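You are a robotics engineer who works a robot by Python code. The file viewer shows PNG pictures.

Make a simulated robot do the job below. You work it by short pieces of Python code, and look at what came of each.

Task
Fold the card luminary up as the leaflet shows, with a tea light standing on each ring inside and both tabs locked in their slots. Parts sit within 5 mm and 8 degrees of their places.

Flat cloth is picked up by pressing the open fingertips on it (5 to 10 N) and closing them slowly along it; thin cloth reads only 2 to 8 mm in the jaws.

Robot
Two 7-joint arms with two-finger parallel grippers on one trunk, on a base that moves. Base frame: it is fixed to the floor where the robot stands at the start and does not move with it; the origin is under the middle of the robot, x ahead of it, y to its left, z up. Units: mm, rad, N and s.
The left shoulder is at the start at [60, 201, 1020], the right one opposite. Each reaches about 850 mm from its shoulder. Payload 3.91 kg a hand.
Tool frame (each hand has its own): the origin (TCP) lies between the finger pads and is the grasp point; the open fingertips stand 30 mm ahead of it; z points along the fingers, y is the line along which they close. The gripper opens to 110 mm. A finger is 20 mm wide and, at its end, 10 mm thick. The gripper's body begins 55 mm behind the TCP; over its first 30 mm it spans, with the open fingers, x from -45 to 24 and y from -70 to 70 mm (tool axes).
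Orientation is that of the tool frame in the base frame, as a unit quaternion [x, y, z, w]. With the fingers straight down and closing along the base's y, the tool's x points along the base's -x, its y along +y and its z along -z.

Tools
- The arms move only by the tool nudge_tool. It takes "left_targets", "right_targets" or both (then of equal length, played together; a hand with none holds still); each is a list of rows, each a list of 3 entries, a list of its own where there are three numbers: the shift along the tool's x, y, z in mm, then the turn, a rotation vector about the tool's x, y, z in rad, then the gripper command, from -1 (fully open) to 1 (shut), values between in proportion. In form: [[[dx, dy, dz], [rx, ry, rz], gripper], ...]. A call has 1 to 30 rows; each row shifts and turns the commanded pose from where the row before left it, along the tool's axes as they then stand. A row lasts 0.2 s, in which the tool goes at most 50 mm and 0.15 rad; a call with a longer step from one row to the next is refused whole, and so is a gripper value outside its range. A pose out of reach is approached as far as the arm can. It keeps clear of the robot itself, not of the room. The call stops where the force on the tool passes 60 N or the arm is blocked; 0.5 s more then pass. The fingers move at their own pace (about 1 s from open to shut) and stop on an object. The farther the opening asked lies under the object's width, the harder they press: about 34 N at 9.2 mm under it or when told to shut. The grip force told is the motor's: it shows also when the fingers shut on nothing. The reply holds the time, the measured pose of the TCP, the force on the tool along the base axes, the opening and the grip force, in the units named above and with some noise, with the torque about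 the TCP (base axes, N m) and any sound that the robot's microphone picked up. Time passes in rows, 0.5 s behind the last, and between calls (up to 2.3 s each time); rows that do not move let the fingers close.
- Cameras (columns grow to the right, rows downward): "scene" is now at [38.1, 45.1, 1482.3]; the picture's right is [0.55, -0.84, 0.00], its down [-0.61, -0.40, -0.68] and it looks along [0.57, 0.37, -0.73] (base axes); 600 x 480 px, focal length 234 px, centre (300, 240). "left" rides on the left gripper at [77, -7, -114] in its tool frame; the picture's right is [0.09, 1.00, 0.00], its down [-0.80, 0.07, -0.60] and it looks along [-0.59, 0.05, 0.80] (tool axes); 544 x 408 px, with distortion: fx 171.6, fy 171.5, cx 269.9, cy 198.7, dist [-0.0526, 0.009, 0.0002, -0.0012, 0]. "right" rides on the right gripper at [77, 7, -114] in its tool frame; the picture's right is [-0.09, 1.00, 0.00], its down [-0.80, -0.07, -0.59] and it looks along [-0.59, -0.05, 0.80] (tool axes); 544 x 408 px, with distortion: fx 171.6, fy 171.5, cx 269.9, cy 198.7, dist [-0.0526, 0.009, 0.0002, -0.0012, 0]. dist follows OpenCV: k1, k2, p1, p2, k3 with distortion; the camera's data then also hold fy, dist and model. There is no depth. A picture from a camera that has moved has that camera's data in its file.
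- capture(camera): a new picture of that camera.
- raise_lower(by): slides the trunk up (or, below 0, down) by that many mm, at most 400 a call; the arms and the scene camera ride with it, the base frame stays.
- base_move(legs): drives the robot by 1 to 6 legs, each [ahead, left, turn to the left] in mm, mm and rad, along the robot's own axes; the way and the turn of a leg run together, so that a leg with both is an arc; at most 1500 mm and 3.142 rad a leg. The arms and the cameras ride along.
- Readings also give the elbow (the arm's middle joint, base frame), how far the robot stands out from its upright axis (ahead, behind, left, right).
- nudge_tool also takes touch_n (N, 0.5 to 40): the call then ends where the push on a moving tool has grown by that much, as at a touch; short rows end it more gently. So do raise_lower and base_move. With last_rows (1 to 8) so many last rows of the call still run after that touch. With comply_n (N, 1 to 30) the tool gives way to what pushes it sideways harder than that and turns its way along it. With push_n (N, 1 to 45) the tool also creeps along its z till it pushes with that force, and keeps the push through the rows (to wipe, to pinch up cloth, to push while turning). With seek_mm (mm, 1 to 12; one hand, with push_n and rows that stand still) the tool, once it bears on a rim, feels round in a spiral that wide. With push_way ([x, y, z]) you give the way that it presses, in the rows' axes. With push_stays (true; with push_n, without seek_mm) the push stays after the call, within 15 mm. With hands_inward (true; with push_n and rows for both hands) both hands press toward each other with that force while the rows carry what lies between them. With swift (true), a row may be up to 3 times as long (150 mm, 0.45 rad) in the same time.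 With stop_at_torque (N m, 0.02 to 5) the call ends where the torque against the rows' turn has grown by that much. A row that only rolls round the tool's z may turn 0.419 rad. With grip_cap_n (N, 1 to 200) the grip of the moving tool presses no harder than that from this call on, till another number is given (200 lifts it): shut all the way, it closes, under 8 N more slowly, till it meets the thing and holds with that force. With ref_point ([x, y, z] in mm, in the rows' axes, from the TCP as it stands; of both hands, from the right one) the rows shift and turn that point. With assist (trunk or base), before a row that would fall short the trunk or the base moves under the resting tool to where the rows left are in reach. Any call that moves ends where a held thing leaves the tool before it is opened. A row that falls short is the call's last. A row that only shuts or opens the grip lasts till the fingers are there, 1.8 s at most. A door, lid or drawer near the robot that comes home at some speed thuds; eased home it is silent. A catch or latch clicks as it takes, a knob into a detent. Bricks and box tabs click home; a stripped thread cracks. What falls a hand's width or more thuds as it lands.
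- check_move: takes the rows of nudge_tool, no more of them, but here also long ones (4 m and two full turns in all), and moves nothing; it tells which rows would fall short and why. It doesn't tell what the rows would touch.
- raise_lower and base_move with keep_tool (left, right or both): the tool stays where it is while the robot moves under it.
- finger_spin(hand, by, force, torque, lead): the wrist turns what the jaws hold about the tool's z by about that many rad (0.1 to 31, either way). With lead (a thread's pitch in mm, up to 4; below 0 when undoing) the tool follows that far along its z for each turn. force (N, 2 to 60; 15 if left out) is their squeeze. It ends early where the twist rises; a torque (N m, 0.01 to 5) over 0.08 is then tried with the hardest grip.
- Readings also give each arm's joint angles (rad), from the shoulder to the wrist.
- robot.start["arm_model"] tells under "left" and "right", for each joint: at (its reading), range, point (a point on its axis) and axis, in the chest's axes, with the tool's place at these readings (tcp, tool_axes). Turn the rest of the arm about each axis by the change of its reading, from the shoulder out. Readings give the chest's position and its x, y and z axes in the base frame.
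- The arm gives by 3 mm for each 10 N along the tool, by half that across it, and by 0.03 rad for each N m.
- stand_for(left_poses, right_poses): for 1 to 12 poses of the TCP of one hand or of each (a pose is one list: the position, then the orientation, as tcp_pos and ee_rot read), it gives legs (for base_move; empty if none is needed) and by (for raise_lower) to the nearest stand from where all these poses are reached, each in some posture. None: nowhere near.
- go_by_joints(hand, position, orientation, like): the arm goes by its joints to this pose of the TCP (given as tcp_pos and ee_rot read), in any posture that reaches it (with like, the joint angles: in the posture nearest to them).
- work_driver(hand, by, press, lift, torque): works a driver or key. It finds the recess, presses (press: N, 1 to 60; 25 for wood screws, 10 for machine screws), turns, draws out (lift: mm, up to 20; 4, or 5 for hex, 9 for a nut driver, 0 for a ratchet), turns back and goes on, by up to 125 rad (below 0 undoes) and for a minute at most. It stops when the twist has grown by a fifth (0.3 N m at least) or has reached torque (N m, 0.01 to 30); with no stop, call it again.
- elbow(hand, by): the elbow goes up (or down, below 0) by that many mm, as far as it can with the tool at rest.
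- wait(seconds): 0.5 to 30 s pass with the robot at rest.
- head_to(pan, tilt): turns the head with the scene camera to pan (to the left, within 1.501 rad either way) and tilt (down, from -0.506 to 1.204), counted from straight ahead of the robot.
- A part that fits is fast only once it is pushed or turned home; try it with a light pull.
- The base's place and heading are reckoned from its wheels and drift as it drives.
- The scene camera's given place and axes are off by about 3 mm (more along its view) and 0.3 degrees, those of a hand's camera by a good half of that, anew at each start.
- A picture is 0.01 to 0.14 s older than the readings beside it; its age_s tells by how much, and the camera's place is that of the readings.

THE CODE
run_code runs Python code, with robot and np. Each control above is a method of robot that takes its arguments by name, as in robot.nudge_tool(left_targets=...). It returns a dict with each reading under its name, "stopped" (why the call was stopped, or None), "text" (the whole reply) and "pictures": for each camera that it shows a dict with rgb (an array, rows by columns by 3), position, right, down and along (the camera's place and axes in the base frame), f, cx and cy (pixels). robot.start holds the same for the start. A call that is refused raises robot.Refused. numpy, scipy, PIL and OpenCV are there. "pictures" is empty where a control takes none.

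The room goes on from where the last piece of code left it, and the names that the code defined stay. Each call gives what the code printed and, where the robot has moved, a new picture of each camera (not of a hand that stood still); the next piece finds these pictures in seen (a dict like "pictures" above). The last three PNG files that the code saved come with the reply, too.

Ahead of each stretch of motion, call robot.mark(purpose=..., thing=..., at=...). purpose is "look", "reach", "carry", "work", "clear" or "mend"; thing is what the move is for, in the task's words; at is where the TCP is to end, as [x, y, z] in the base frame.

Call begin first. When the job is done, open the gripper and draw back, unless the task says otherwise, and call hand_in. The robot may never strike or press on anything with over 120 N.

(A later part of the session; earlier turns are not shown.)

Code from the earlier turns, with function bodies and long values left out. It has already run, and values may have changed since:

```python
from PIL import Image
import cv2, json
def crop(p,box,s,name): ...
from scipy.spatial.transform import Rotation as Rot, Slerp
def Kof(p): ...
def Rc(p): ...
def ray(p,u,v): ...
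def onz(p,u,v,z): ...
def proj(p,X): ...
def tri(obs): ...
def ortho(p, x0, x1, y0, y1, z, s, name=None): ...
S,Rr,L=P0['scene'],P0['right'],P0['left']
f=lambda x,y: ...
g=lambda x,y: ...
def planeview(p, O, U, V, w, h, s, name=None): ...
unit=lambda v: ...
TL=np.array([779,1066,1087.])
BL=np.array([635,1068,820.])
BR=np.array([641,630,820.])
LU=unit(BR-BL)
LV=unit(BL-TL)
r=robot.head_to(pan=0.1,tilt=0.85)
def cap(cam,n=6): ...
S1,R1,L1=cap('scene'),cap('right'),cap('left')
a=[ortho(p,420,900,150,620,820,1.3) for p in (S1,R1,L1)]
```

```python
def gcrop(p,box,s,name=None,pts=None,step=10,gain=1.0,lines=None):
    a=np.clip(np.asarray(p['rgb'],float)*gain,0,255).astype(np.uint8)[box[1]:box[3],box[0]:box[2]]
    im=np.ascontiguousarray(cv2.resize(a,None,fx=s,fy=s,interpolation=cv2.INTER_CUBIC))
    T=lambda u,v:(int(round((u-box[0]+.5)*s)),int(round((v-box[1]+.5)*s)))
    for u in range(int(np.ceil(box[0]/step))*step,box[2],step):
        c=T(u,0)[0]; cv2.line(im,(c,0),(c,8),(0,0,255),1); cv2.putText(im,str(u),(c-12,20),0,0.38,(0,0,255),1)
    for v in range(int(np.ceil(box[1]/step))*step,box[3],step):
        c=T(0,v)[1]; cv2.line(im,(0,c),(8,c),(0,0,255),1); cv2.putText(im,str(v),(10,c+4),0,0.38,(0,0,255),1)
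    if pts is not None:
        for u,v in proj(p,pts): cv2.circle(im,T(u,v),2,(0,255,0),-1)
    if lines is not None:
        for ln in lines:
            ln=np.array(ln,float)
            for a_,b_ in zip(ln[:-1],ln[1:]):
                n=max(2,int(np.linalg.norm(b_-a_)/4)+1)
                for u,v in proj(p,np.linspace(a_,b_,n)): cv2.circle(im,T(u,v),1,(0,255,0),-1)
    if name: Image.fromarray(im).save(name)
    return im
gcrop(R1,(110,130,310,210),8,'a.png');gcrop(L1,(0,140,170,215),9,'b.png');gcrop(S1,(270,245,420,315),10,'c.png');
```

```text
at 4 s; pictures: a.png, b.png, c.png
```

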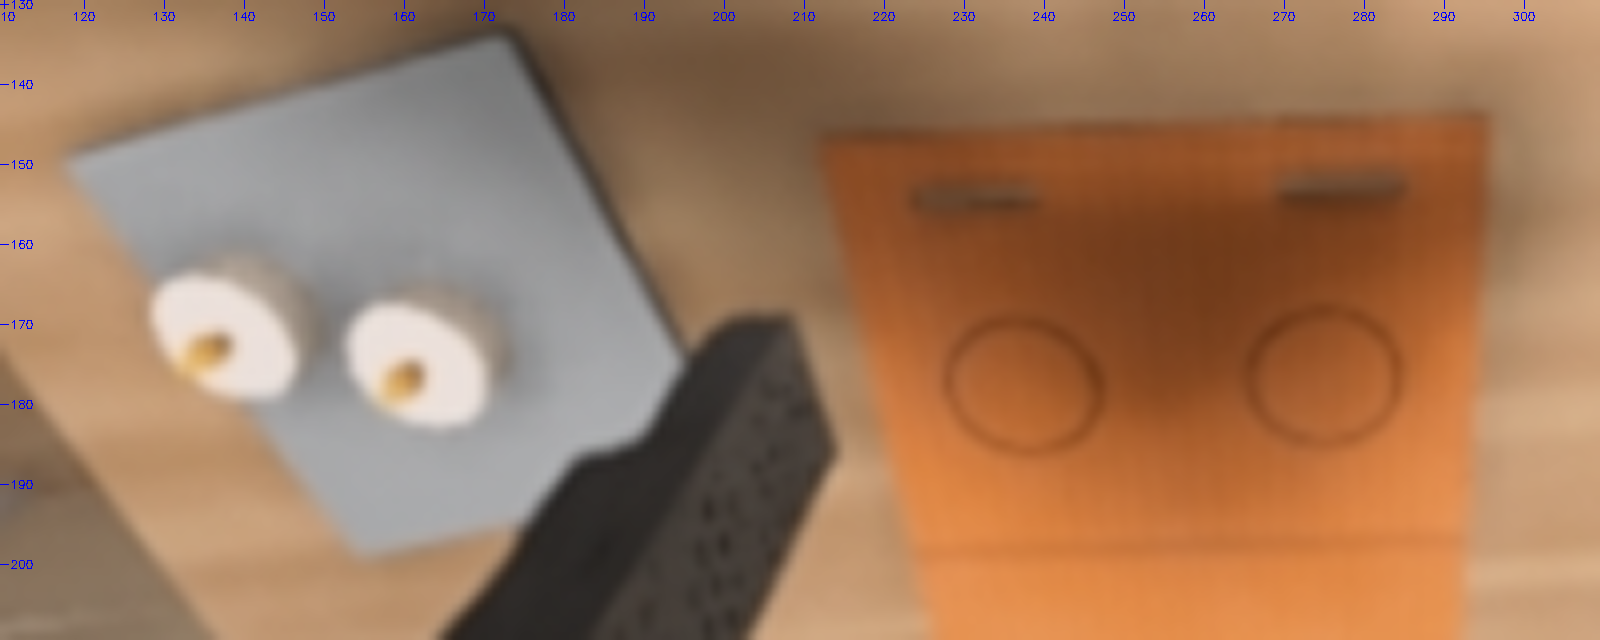

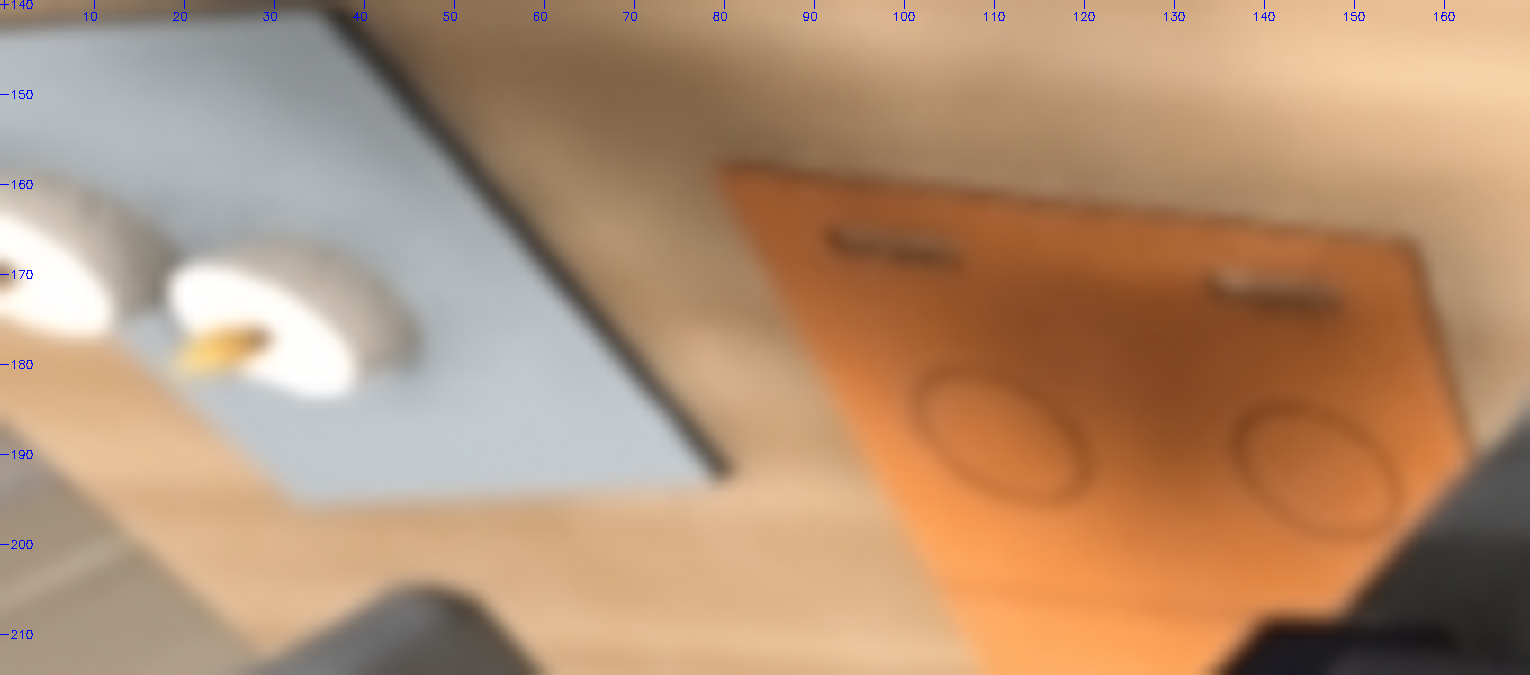

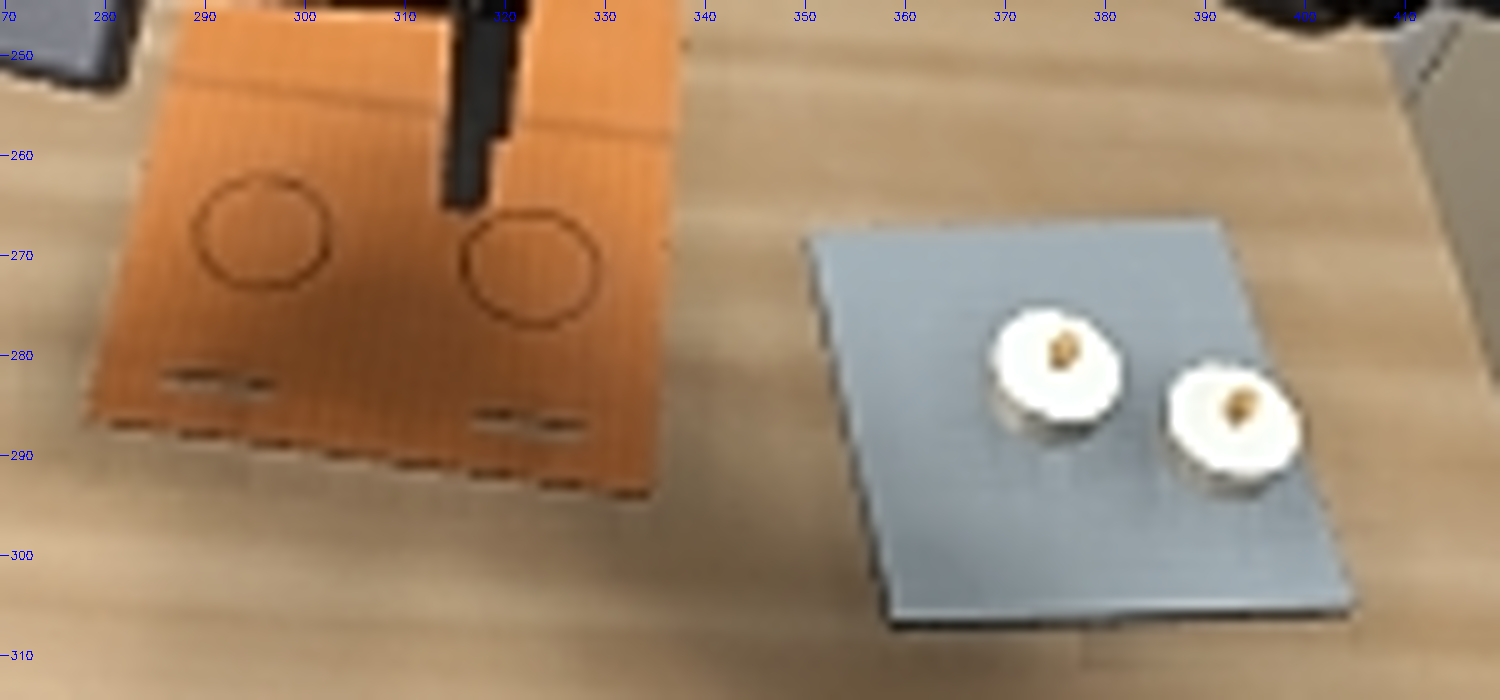

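```python
def px(box,s): return lambda x,y:(box[0]+x/s-.5,box[1]+y/s-.5)
fr,fl,fs=px((110,130),8),px((0,140),9),px((270,245),10)
print('light1 top',tri([(R1,*fr(417,365)),(L1,*fl(262,331)),(S1,*fs(1057,366))]))
print('light2 top',tri([(R1,*fr(224,337)),(S1,*fs(1233,420))]))
print('flame1 tip',tri([(R1,*fr(385,402)),(L1,*fl(176,366)),(S1,*fs(1070,332))]))
print('ringR',tri([(R1,*fr(1023,386)),(L1,*fl(1002,436)),(S1,*fs(530,269))]))
print('ringL',tri([(R1,*fr(1324,377)),(L1,*fl(1317,471)),(S1,*fs(262,233))]))
print('cR',tri([(R1,*fr(818,133)),(L1,*fl(712,160)),(S1,*fs(655,496))]))
print('cL',tri([(R1,*fr(1490,114)),(L1,*fl(1415,241)),(S1,*fs(83,421))]))
for z in (815,820,825,840,843): print(z,onz(R1,*fr(417,365),z),onz(R1,*fr(224,337),z),onz(R1,*fr(818,133),z),onz(R1,*fr(1490,114),z))

from scipy.optimize import least_squares
AM=robot.start['arm_model']
def fk(hand,q,rd=None,allp=False):
    rd=rd or r
    m=AM[hand]; R=np.eye(3); t=np.zeros(3); pts=[]
    for i in range(7):
        a=np.array(m['axis'][i]);a=a/np.linalg.norm(a); p=np.array(m['point'][i])
        pts.append(R@p+t)
        Ri=Rot.from_rotvec(a*(q[i]-m['at'][i])).as_matrix()
        t=R@(p-Ri@p)+t; R=R@Ri
    C=np.array(rd['chest axes']).T; c=np.array(rd['chest position'])
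    P=C@(R@np.array(m['tcp'])+t)+c; Q=C@R@np.array(m['tool_axes']).T
    if allp: return P,Q,np.array([C@p+c for p in pts])
    return P,Q
def ik(hand,P,Q,q0,rd=None,w=0.5):
    lo,hi=np.array(AM[hand]['range']).T
    q0=np.clip(q0,lo+.03,hi-.03)
    def res(q):
        p,R=fk(hand,q,rd); return np.r_[p-P,300*Rot.from_matrix(R@Q.T).as_rotvec(),w*(q-q0)]
    s=least_squares(res,q0,bounds=(lo+.02,hi-.02),max_nfev=60)
    return s.x,np.linalg.norm(s.fun[:3]),np.linalg.norm(s.fun[3:6])/300
print(fk('right',r['right_joint angles'],allp=True))
```

```text
light1 top (array([513.75, 262.01, 850.03]), [3.6, 2.7, 1.1])
light2 top (array([494.93, 214.79, 857.22]), [0.6, 0.6])
flame1 tip (array([514.12, 262.53, 868.72]), [3.1, 2.1, 1.2])
ringR (array([548.43, 423.68, 826.97]), [4.6, 2.0, 2.8])
ringL (array([553.49, 512.81, 826.76]), [5.2, 1.4, 4.1])
cR (array([468.92, 383.32, 825.89]), [3.7, 2.1, 1.8])
cL (array([479.57, 561.67, 823.79]), [4.6, 1.4, 4.0])
815 [527.7  232.36 815.  ] [512.46 176.18 815.  ] [469.78 376.45 815.  ] [481.17 558.19 815.  ]
820 [525.34 236.23 820.  ] [510.31 180.81 820.  ] [468.21 378.35 820.  ] [479.45 557.6  820.  ]
825 [522.98 240.09 825.  ] [508.16 185.45 825.  ] [466.64 380.24 825.  ] [477.72 557.   825.  ]
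840 [515.9  251.68 840.  ] [501.7  199.35 840.  ] [461.94 385.92 840.  ] [472.55 555.22 840.  ]
843 [514.48 254.   843.  ] [500.41 202.13 843.  ] [461.   387.05 843.  ] [471.52 554.86 843.  ]
(array([ 429.89,  506.8 , 1065.98]), array([[-1.,  0., -0.],
       [ 0.,  1., -0.],
       [ 0., -0., -1.]]), array([[ 118.41,  303.73,  869.17],
       [ 118.25,  248.47, 1020.32],
       [ 151.5 ,  257.53, 1115.62],
       [ 229.28,  278.61, 1338.18],
       [ 293.7 ,  351.82, 1316.59],
       [ 430.65,  507.32, 1270.98],
       [ 430.32,  507.08, 1200.98]]))
at 4 s; pictures: none, as the robot has not moved
```

```python
def Rx(a): return Rot.from_euler('x',a,degrees=True).as_matrix()
def Ry(a): return Rot.from_euler('y',a,degrees=True).as_matrix()
def Rz(a): return Rot.from_euler('z',a,degrees=True).as_matrix()
DOWN=np.diag([-1.,1,-1])
def pose(hand,rd=None):
    rd=rd or r
    return np.array(rd[hand+'_tcp_pos'],float),Rot.from_quat(rd[hand+'_ee_rot']).as_matrix()
OPEN={'left':110.,'right':110.}
gcmd=lambda o:float(np.clip(1-o/55.,-1,1))
def densify(start,wps,mm=40,rad=0.13,ease=True,smooth=0):
    # wps: list of (P,R,opening); returns list of poses, one a row
    W=[start]+[(np.array(a,float),b,c) for a,b,c in wps]
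    c=[0]
    for a,b in zip(W[:-1],W[1:]):
        c.append(c[-1]+max(np.linalg.norm(b[0]-a[0])/mm,Rot.from_matrix(a[1].T@b[1]).magnitude()/rad,1e-6))
    c=np.array(c); tot=c[-1]
    if ease and tot>1.2:
        n=int(np.ceil(tot+1.0)); w=np.ones(n); w[0]=w[-1]=0.5
    else:
        n=max(1,int(np.ceil(tot))); w=np.ones(n)
    s=np.minimum(np.cumsum(w)/w.sum()*tot,tot)
    sl=Slerp(c,Rot.from_matrix([x[1] for x in W]))
    Ps=np.array([x[0] for x in W]); Os=[x[2] for x in W]
    out=[[np.array([np.interp(t,c,Ps[:,k]) for k in range(3)]),sl(t).as_matrix(),float(np.interp(t,c,Os))] for t in s]
    for it in range(smooth):
        PP=[start[0]]+[o[0] for o in out]
        for i in range(len(out)-1): out[i][0]=.25*PP[i]+.5*PP[i+1]+.25*PP[i+2]
    return out
def torows(start,poses):
    P,R=start[0],start[1]; rows=[]
    for p,q,o in poses:
        rows.append([(R.T@(p-P)).tolist(),Rot.from_matrix(R.T@q).as_rotvec().tolist(),gcmd(o)]); P,R=p,q
    return rows
def st(hand): return (*pose(hand),OPEN[hand])
def plan(hand,wps,start=None,**k):
    s=start or st(hand); return torows(s,densify(s,wps,**k))
def show(rd,hands=('left','right')):
    print('t',rd['t'],'stopped:',rd['stopped'])
    for h in hands:
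        print(h,np.array(rd[h+'_tcp_pos']),'q',rd[h+'_ee_rot'],'F',rd[h+'_force'],'T',rd[h+'_ft_torque'],'open',rd[h+'_opening'],'gf',rd[h+'_grip_force'],'\n   J',rd[h+'_joint angles'])
    known=('t:','left_','right_','trunk','robot x','stands','chest','head')
    for l in rd['text'].split('\n'):
        if not l.startswith(known) or 'mean' in l: print('  >',l)
def go(left=None,right=None,**k):
    global r
    a={}
    if left and right:
        n=max(len(left),len(right))
        left=left+[[[0,0,0],[0,0,0],left[-1][2]]]*(n-len(left)); right=right+[[[0,0,0],[0,0,0],right[-1][2]]]*(n-len(right))
    if left: a['left_targets']=left
    if right: a['right_targets']=right
    r=robot.nudge_tool(**a,**k)
    if left: OPEN['left']=55*(1-left[-1][2])
    if right: OPEN['right']=55*(1-right[-1][2])
    show(r); return r
def still(o,n=1): return [[[0,0,0],[0,0,0],gcmd(o)] for i in range(n)]
RT=Rz(87)@DOWN
rows=plan('right',[([505,290,985],Rz(75)@DOWN,75),([514,256,930],RT,66)],smooth=1)
print(len(rows),robot.check_move(right_targets=rows)['text'])
robot.mark(purpose="reach",thing="first tea light",at=[514,256,858])
go(right=rows);
```

```text
13 every row is in reach
t 8.1 stopped: None
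left [ 365.8  812.2 1064.8] q [0.001, 1.0, 0.0, -0.001] F [0.3, 0.2, -0.3] T [0.01, 0.01, -0.06] open 110.0 gf 0.0 
   J [0.255, -0.168, -0.01, 1.876, -0.347, 1.354, -0.202]
right [511.5 255.9 930.3] q [-0.689, 0.725, 0.002, -0.001] F [-0.1, -0.5, -0.2] T [0.0, -0.04, -0.03] open 65.9 gf 0.1 
   J [-0.127, 0.463, -0.009, 1.784, -0.414, 0.981, -1.154]
  > right joints allow a turn about the tool's z of: [5.411, -2.094]
at 8 s; pictures: scene, right
```

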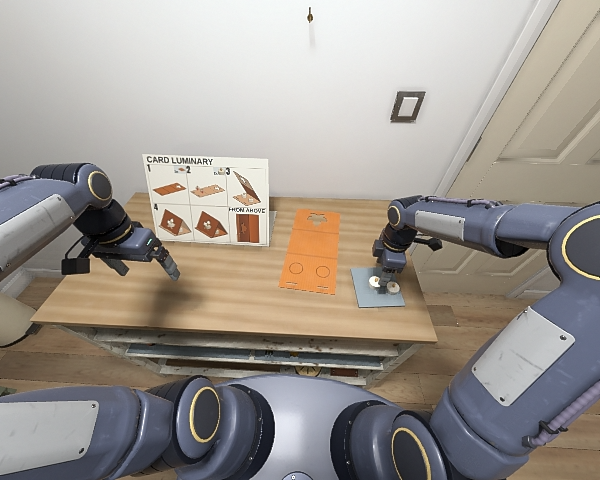

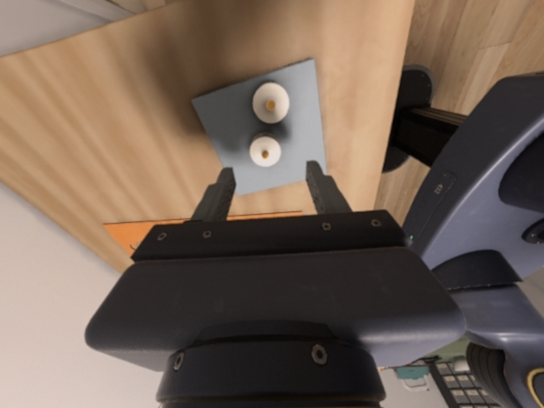

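```python
S2,R2=cap('scene'),cap('right')
gcrop(R2,(220,70,330,190),8,'a.png');gcrop(R2,(90,195,320,270),7,'b.png');gcrop(S2,(265,195,365,305),10,'c.png');
print(R2['position'])
```

```text
[ 499.3  177.9 1046.1]
at 8 s; pictures: a.png, b.png, c.png
```

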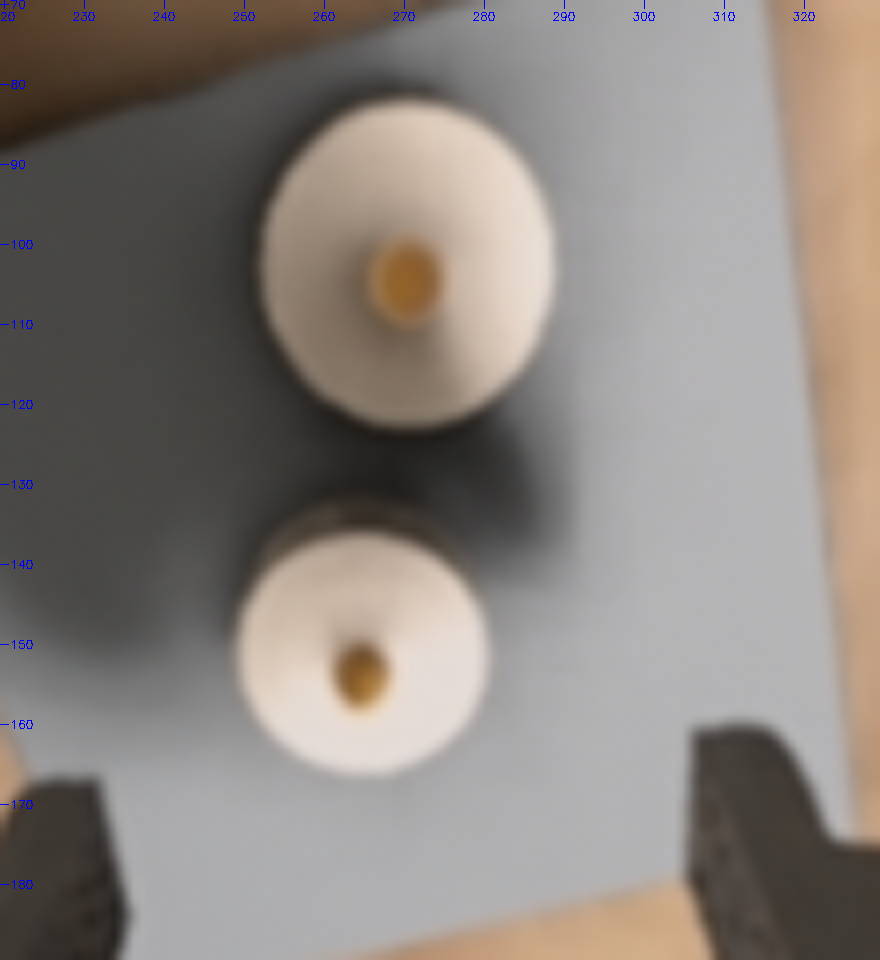

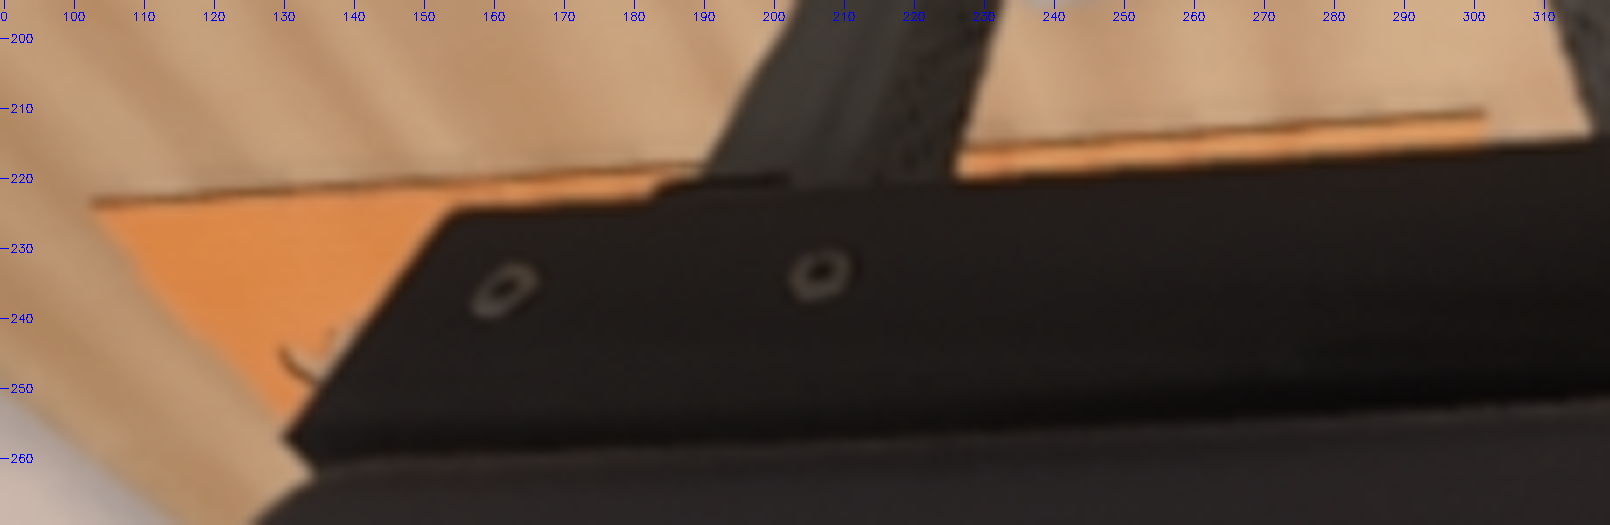

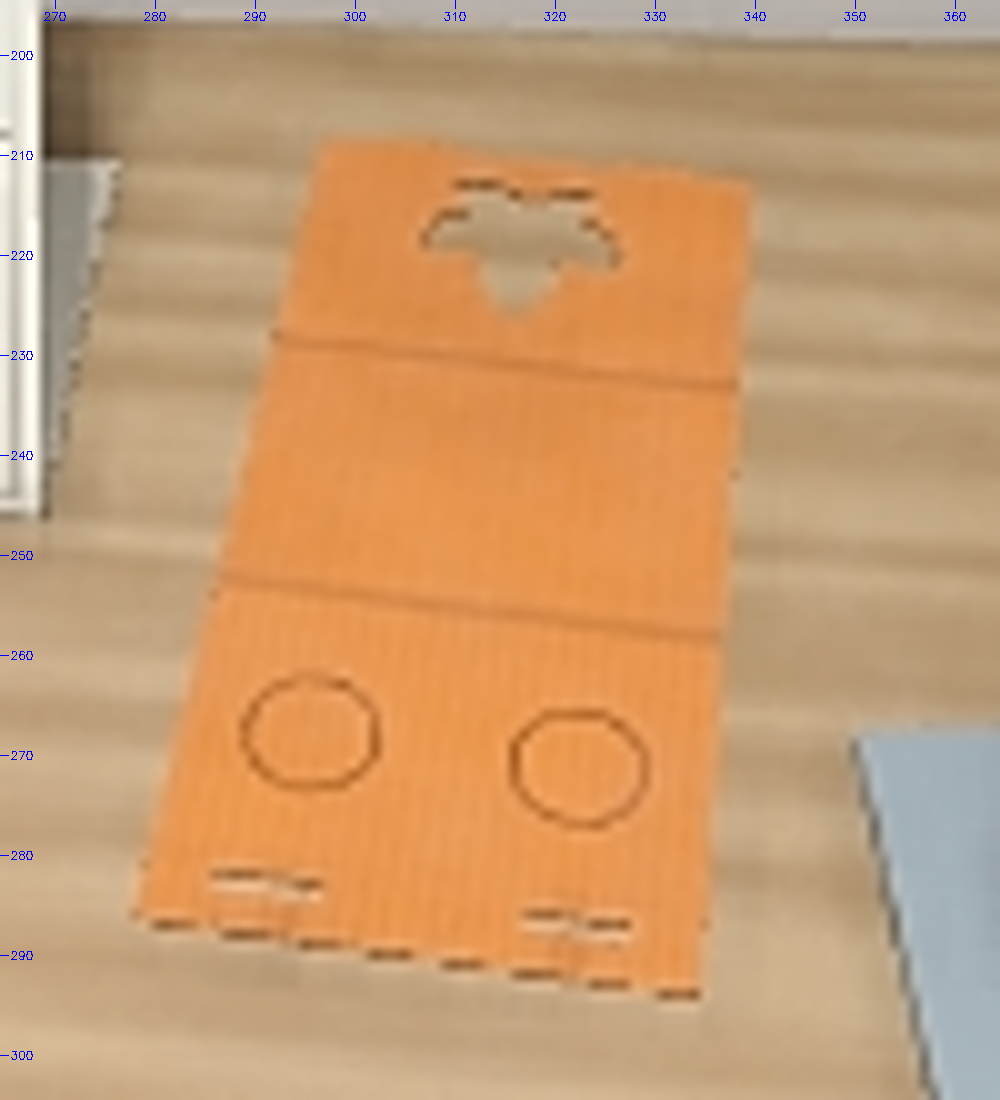

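```python
f2=px((220,70),8);f3=px((90,195),7)
print('l1',tri([(R1,*fr(417,365)),(R2,*f2(363,655))]))
print('l2',tri([(R1,*fr(224,337)),(R2,*f2(407,272))]))
print('cR',tri([(R1,*fr(818,135)),(R2,*f3(1485,114))]))
print('mat',tri([(R1,*fr(503,35)),(R2,322.5,173)]),tri([(R1,*fr(66,160)),(R2,313.5,59)]),tri([(R1,*fr(362,560)),(R2,192,100)]))
for z in (820,823,826): print(onz(R2,*f3(1485,116),z),onz(R2,*f3(90,208),z))
for z in (842,846,850):
    print(z,[onz(R2,*f2(*a),z) for a in ((237,655),(490,655),(363,532),(363,776))])
    print(z,[onz(R2,*f2(*a),z) for a in ((261,265),(555,265),(407,100),(407,429))])
# finger check
P,Q=pose('right')
def tool2w(hand,X,rd=None):
    P,Q=pose(hand,rd); return np.atleast_2d(X)@Q.T+P
o=r['right_opening']/2
lines=[tool2w('right',[[10,s*o,30],[-10,s*o,30],[-10,s*(o+10),30],[10,s*(o+10),30],[10,s*o,30],[10,s*o,-30]]) for s in (1,-1)]
gcrop(R2,(180,140,360,240),8,'a.png',lines=lines)
ortho(S2,440,900,340,600,824,2.4,'b.png');
```

```text
l1 (array([514.92, 254.28, 843.24]), [0.5, 0.5])
l2 (array([500.84, 202.84, 843.53]), [0.7, 0.7])
cR (array([469.83, 378.06, 819.09]), [0.8, 0.8])
mat (array([435.98, 305.65, 822.3 ]), [2.4, 2.4]) (array([451.97, 170.02, 825.26]), [0.2, 0.2]) (array([589.78, 188.59, 825.99]), [0.4, 0.4])
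[470.69 378.29 820.  ] [849.29 359.03 820.  ]
[471.07 375.63 823.  ] [844.65 356.62 823.  ]
[471.45 372.97 826.  ] [840.01 354.22 826.  ]
842 [array([534.75, 252.21, 842.  ]), array([496.13, 257.67, 842.  ]), array([512.61, 236.4 , 842.  ]), array([518.71, 275.19, 842.  ])]
842 [array([520.5 , 199.76, 842.  ]), array([481.95, 205.1 , 842.  ]), array([498.79, 183.95, 842.  ]), array([504.25, 223.05, 842.  ])]
846 [array([534.06, 250.75, 846.  ]), array([496.19, 256.11, 846.  ]), array([512.35, 235.25, 846.  ]), array([518.33, 273.29, 846.  ])]
846 [array([520.08, 199.33, 846.  ]), array([482.29, 204.57, 846.  ]), array([498.8 , 183.83, 846.  ]), array([504.15, 222.16, 846.  ])]
850 [array([533.36, 249.3 , 850.  ]), array([496.26, 254.54, 850.  ]), array([512.09, 234.11, 850.  ]), array([517.95, 271.38, 850.  ])]
850 [array([519.67, 198.9 , 850.  ]), array([482.63, 204.04, 850.  ]), array([498.81, 183.71, 850.  ]), array([504.05, 221.28, 850.  ])]
at 8 s; pictures: a.png, b.png
```

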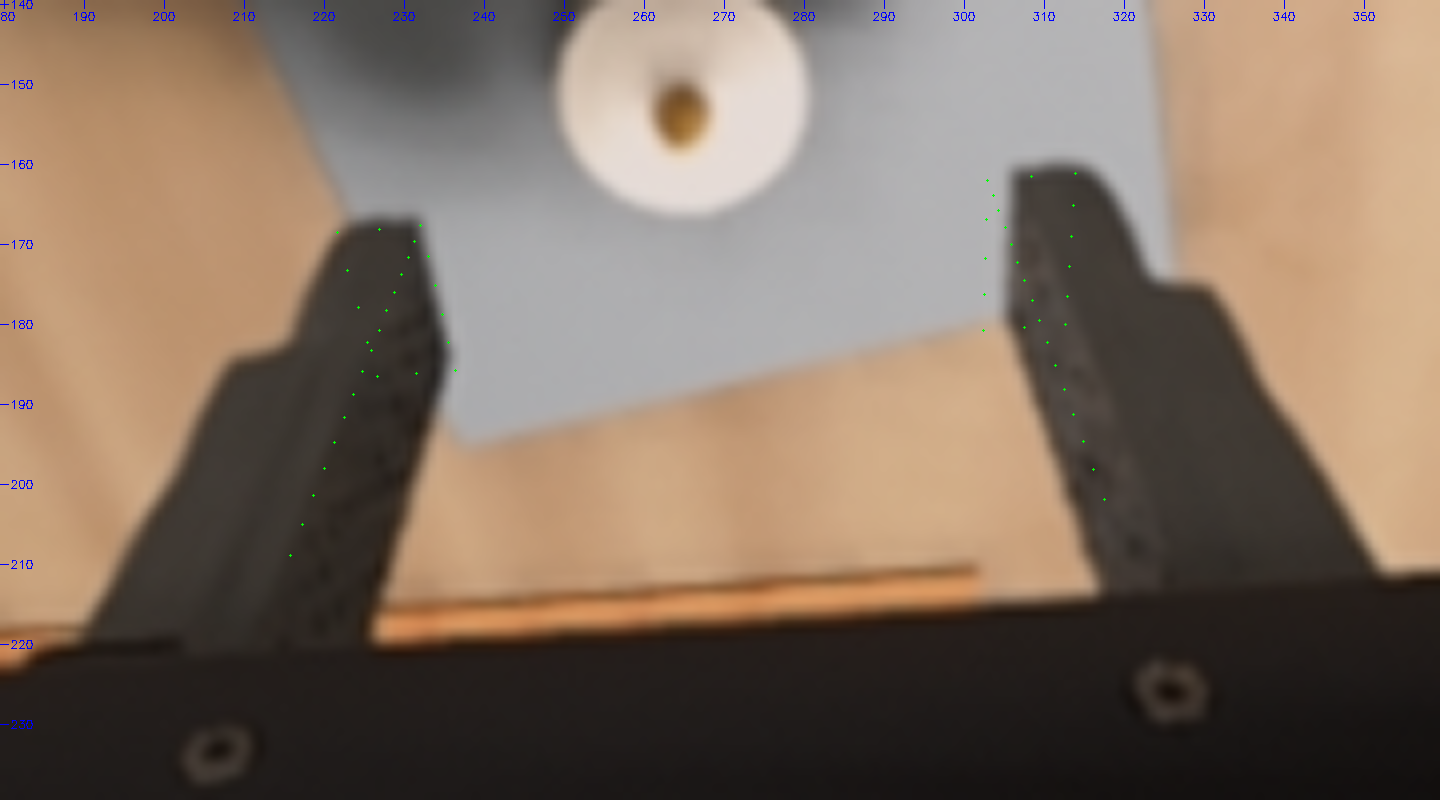

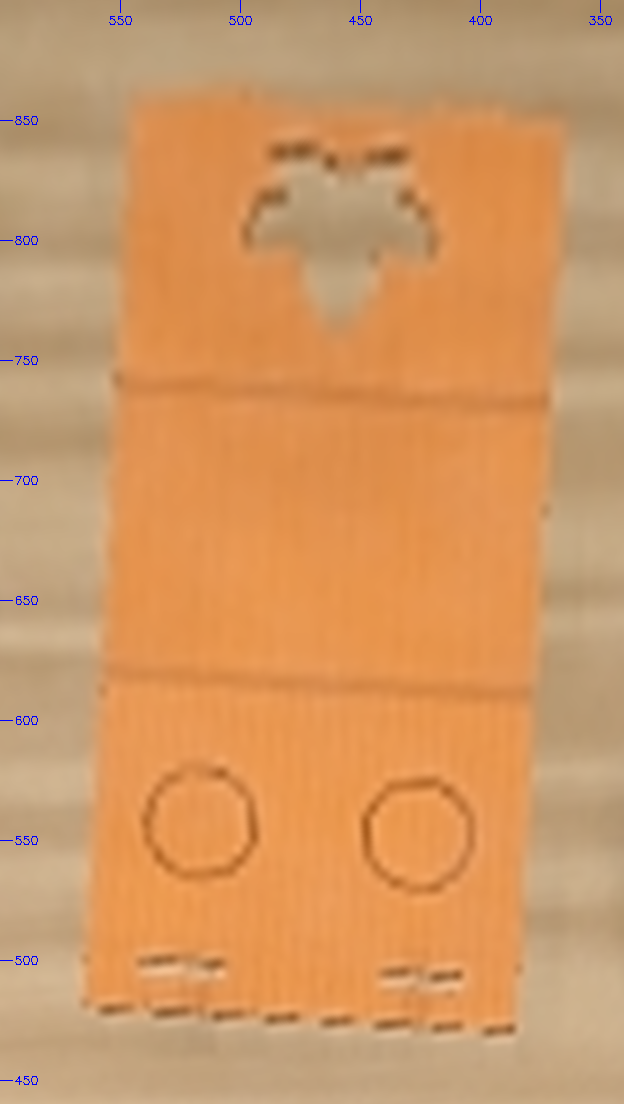

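```python
robot.mark(purpose="reach",thing="first tea light",at=[515,254.5,859])
rows=plan('right',[([515,254.5,859],RT,60)],mm=28)+still(0,1)
go(right=rows,grip_cap_n=14);
R3=cap('right',3)
gcrop(R3,(190,110,350,230),7,'a.png');
```

```text
t 11.1 stopped: None
left [ 365.8  812.3 1064.8] q [0.001, 1.0, 0.0, -0.001] F [0.3, -0.4, -1.0] T [-0.01, -0.02, -0.04] open 110.0 gf 0.1 
   J [0.255, -0.168, -0.01, 1.876, -0.347, 1.353, -0.202]
right [515.6 253.7 860. ] q [-0.688, 0.726, 0.0, 0.002] F [0.1, -0.4, 1.6] T [-0.02, -0.03, -0.02] open 36.5 gf 11.7 
   J [-0.089, 0.606, -0.044, 1.831, -0.469, 0.777, -1.121]
  > right joints allow a turn about the tool's z of: [5.411, -2.269]
at 11 s; pictures: scene, right, a.png
```

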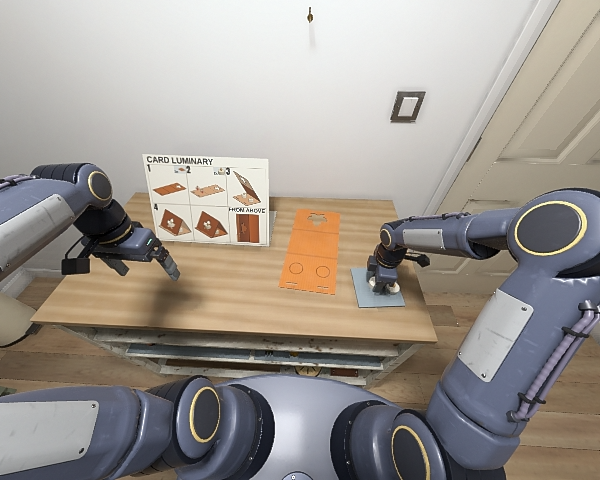

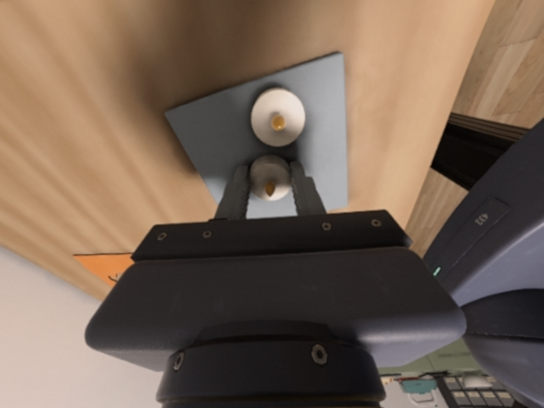

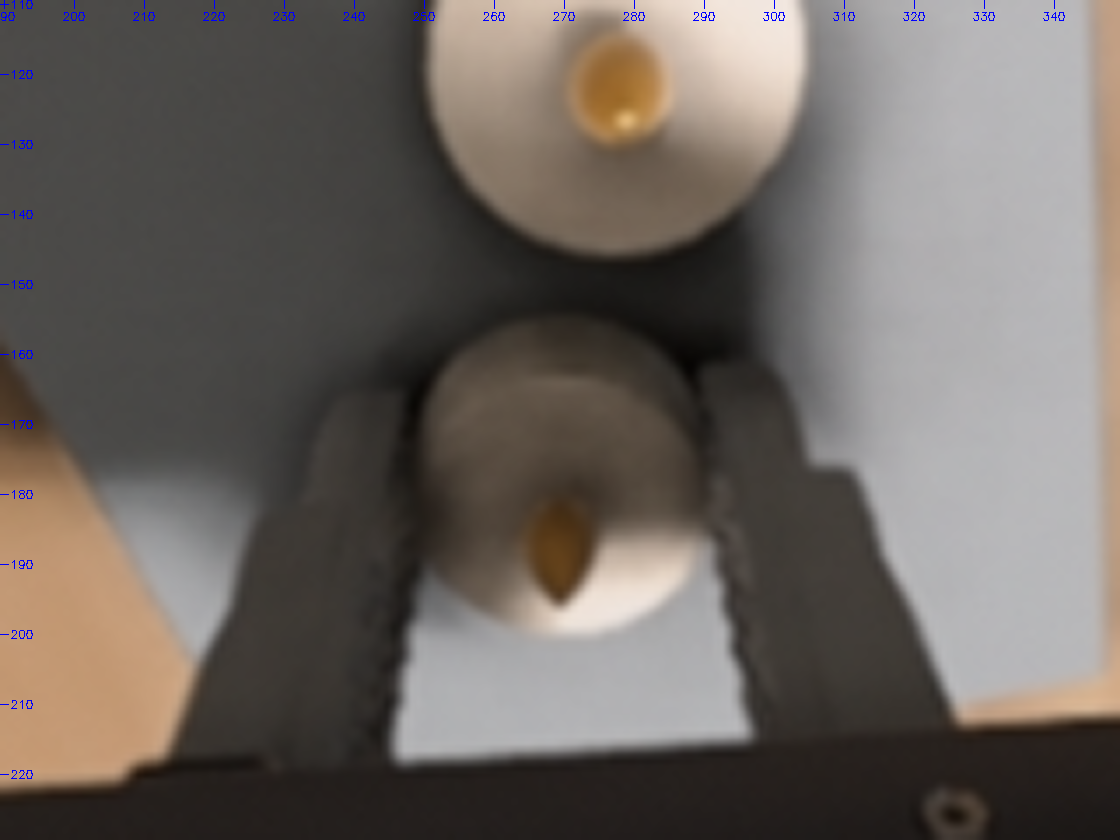

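```python
print(onz(R1,*fr(1023,386),820),onz(R1,*fr(1324,377),820))
robot.mark(purpose="carry",thing="first tea light to the left ring",at=[556,508,857])
rows=plan('right',[([517,262,900],RT,0),([552,485,905],RT,0),([556,507.5,876],RT,0)],smooth=1)
go(right=rows);
R4=cap('right',4)
gcrop(R4,(150,30,400,230),5,'a.png'); ortho(R4,440,760,340,600,821,3,'b.png');
```

```text
[549.74 417.94 820.  ] [554.72 507.95 820.  ]
t 13.4 stopped: None
left [ 365.4  812.5 1065.4] q [0.001, 1.0, 0.0, -0.001] F [-0.2, 0.4, -0.2] T [0.02, 0.01, 0.01] open 110.0 gf 0.1 
   J [0.255, -0.169, -0.009, 1.876, -0.347, 1.354, -0.202]
right [556.8 509.  874.5] q [-0.688, 0.726, 0.0, 0.001] F [-0.2, -0.3, -0.6] T [-0.02, -0.01, -0.01] open 36.5 gf 11.6 
   J [-0.517, 1.0, 0.056, 1.335, -0.405, 1.031, -0.723]
  > right joints allow a turn about the tool's z of: [4.538, -2.618]
at 13 s; pictures: scene, right, a.png, b.png
```

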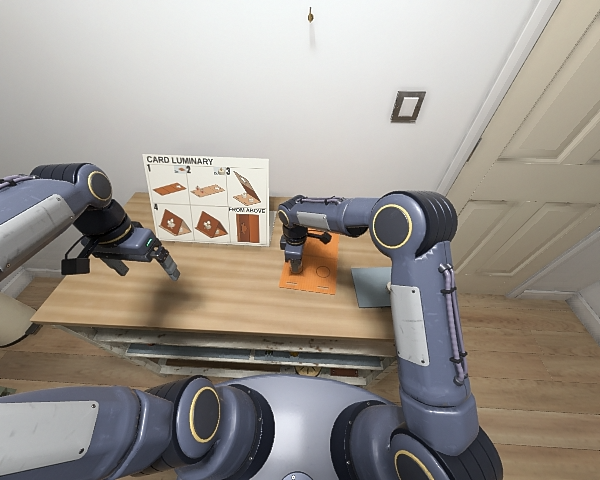

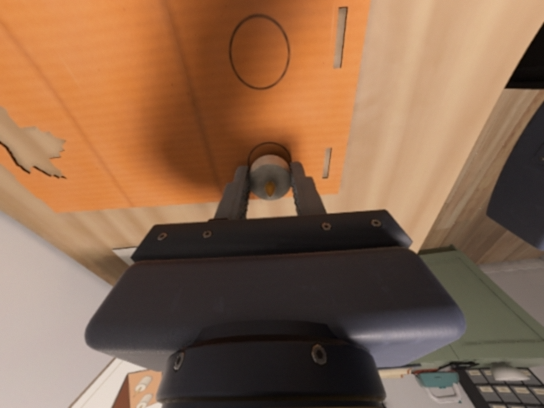

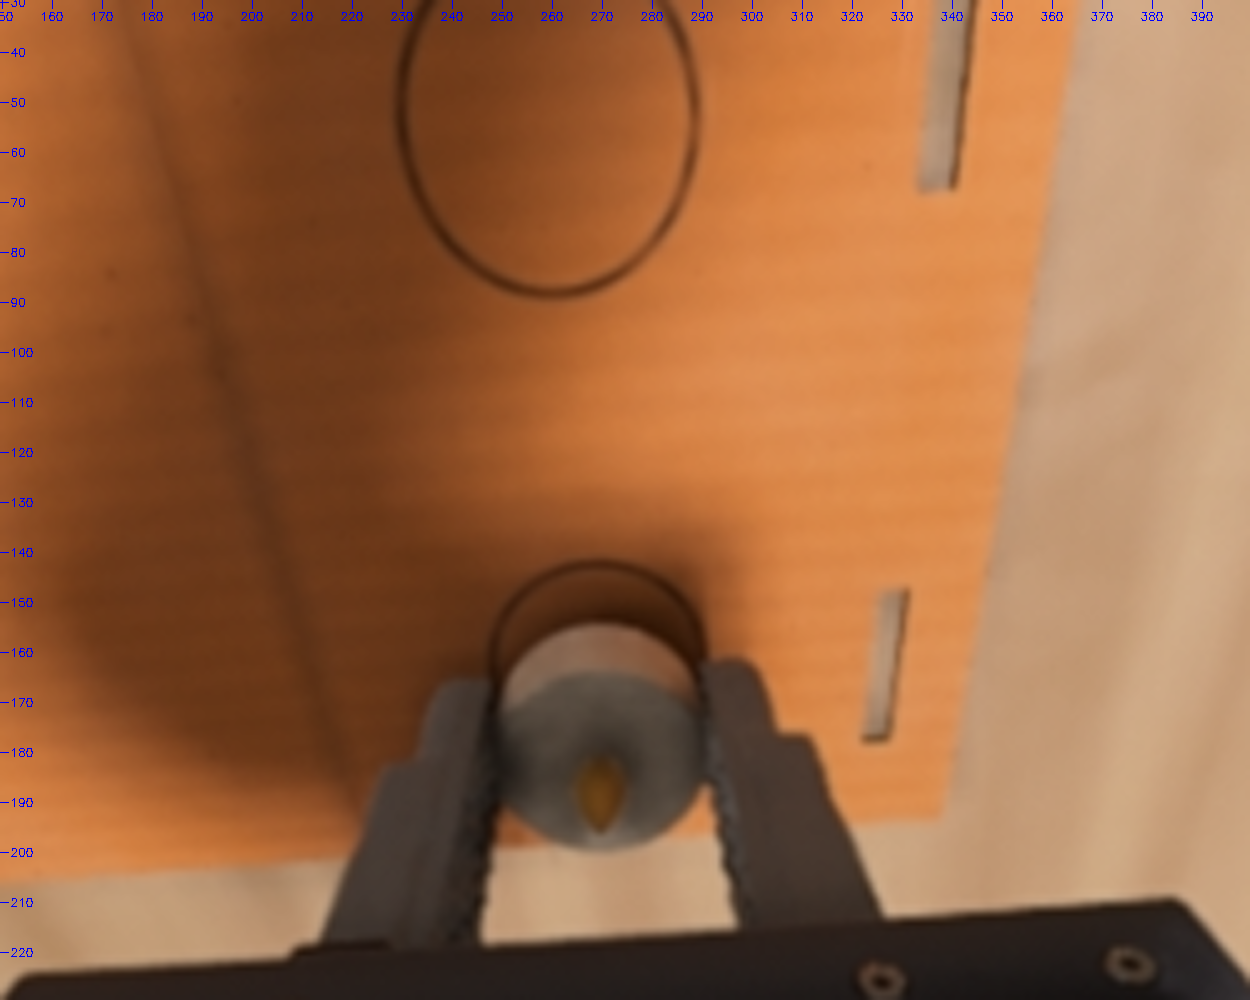

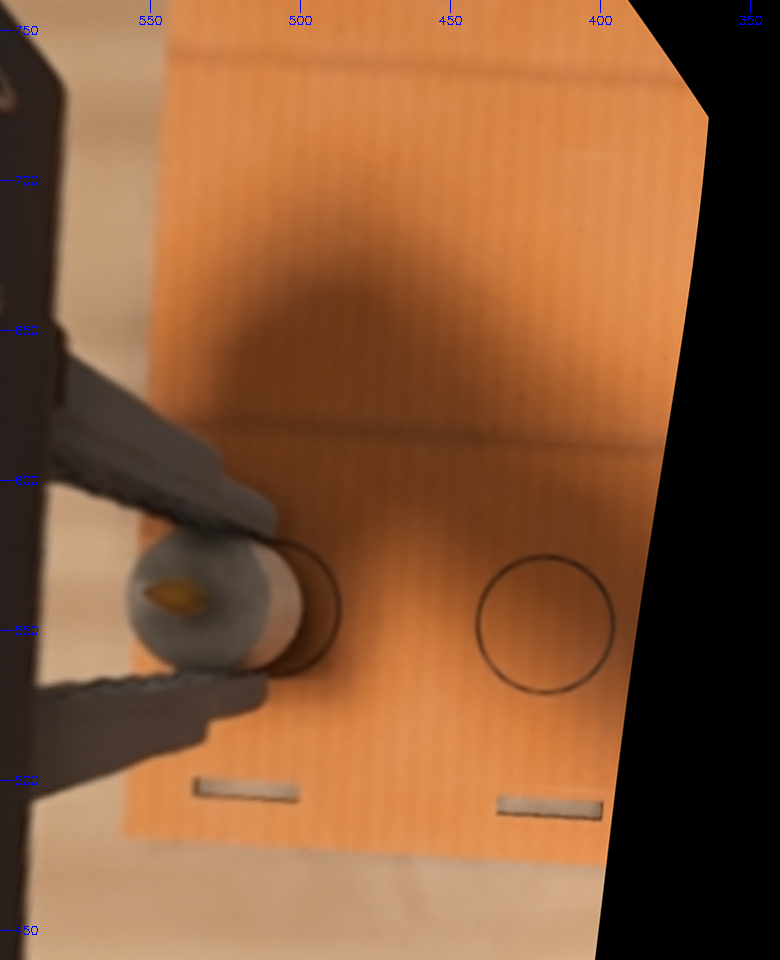

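```python
ortho(R4,700,900,380,600,822,5,'b.png')
c=(onz(R3,270,163.2,843.5)+onz(R3,270.7,200.2,843.5))/2; print('light at grasp',c,np.linalg.norm(onz(R3,270,163.2,843.5)-onz(R3,270.7,200.2,843.5)))
P,Q=pose('right')
tgt=np.array([557.2,508.9,853])-np.r_[(c-np.array([515.6,253.7,860]))[:2],0]; print(tgt)
rows=plan('right',[(tgt+[0,0,11],RT,0),(tgt,RT,0)],mm=3,ease=False)
go(right=rows,touch_n=2.5);
R5=cap('right',3); gcrop(R5,(190,110,350,230),7,'a.png');
```

```text
light at grasp [514.93 256.36 843.5 ] 38.25973841527567
[557.87 506.24 853.  ]
t 15.4 stopped: None
left [ 365.2  812.6 1065.4] q [0.001, 1.0, 0.0, -0.001] F [-0.6, 0.4, 0.4] T [0.0, -0.01, 0.0] open 110.0 gf 0.1 
   J [0.255, -0.169, -0.01, 1.876, -0.347, 1.354, -0.202]
right [556.7 505.9 854.6] q [-0.688, 0.726, 0.0, 0.002] F [-0.2, 0.7, 2.3] T [0.02, -0.04, 0.03] open 36.5 gf 11.4 
   J [-0.504, 1.026, 0.049, 1.353, -0.414, 0.984, -0.721]
  > right joints allow a turn about the tool's z of: [4.538, -2.618]
at 15 s; pictures: scene, right, b.png, a.png
```

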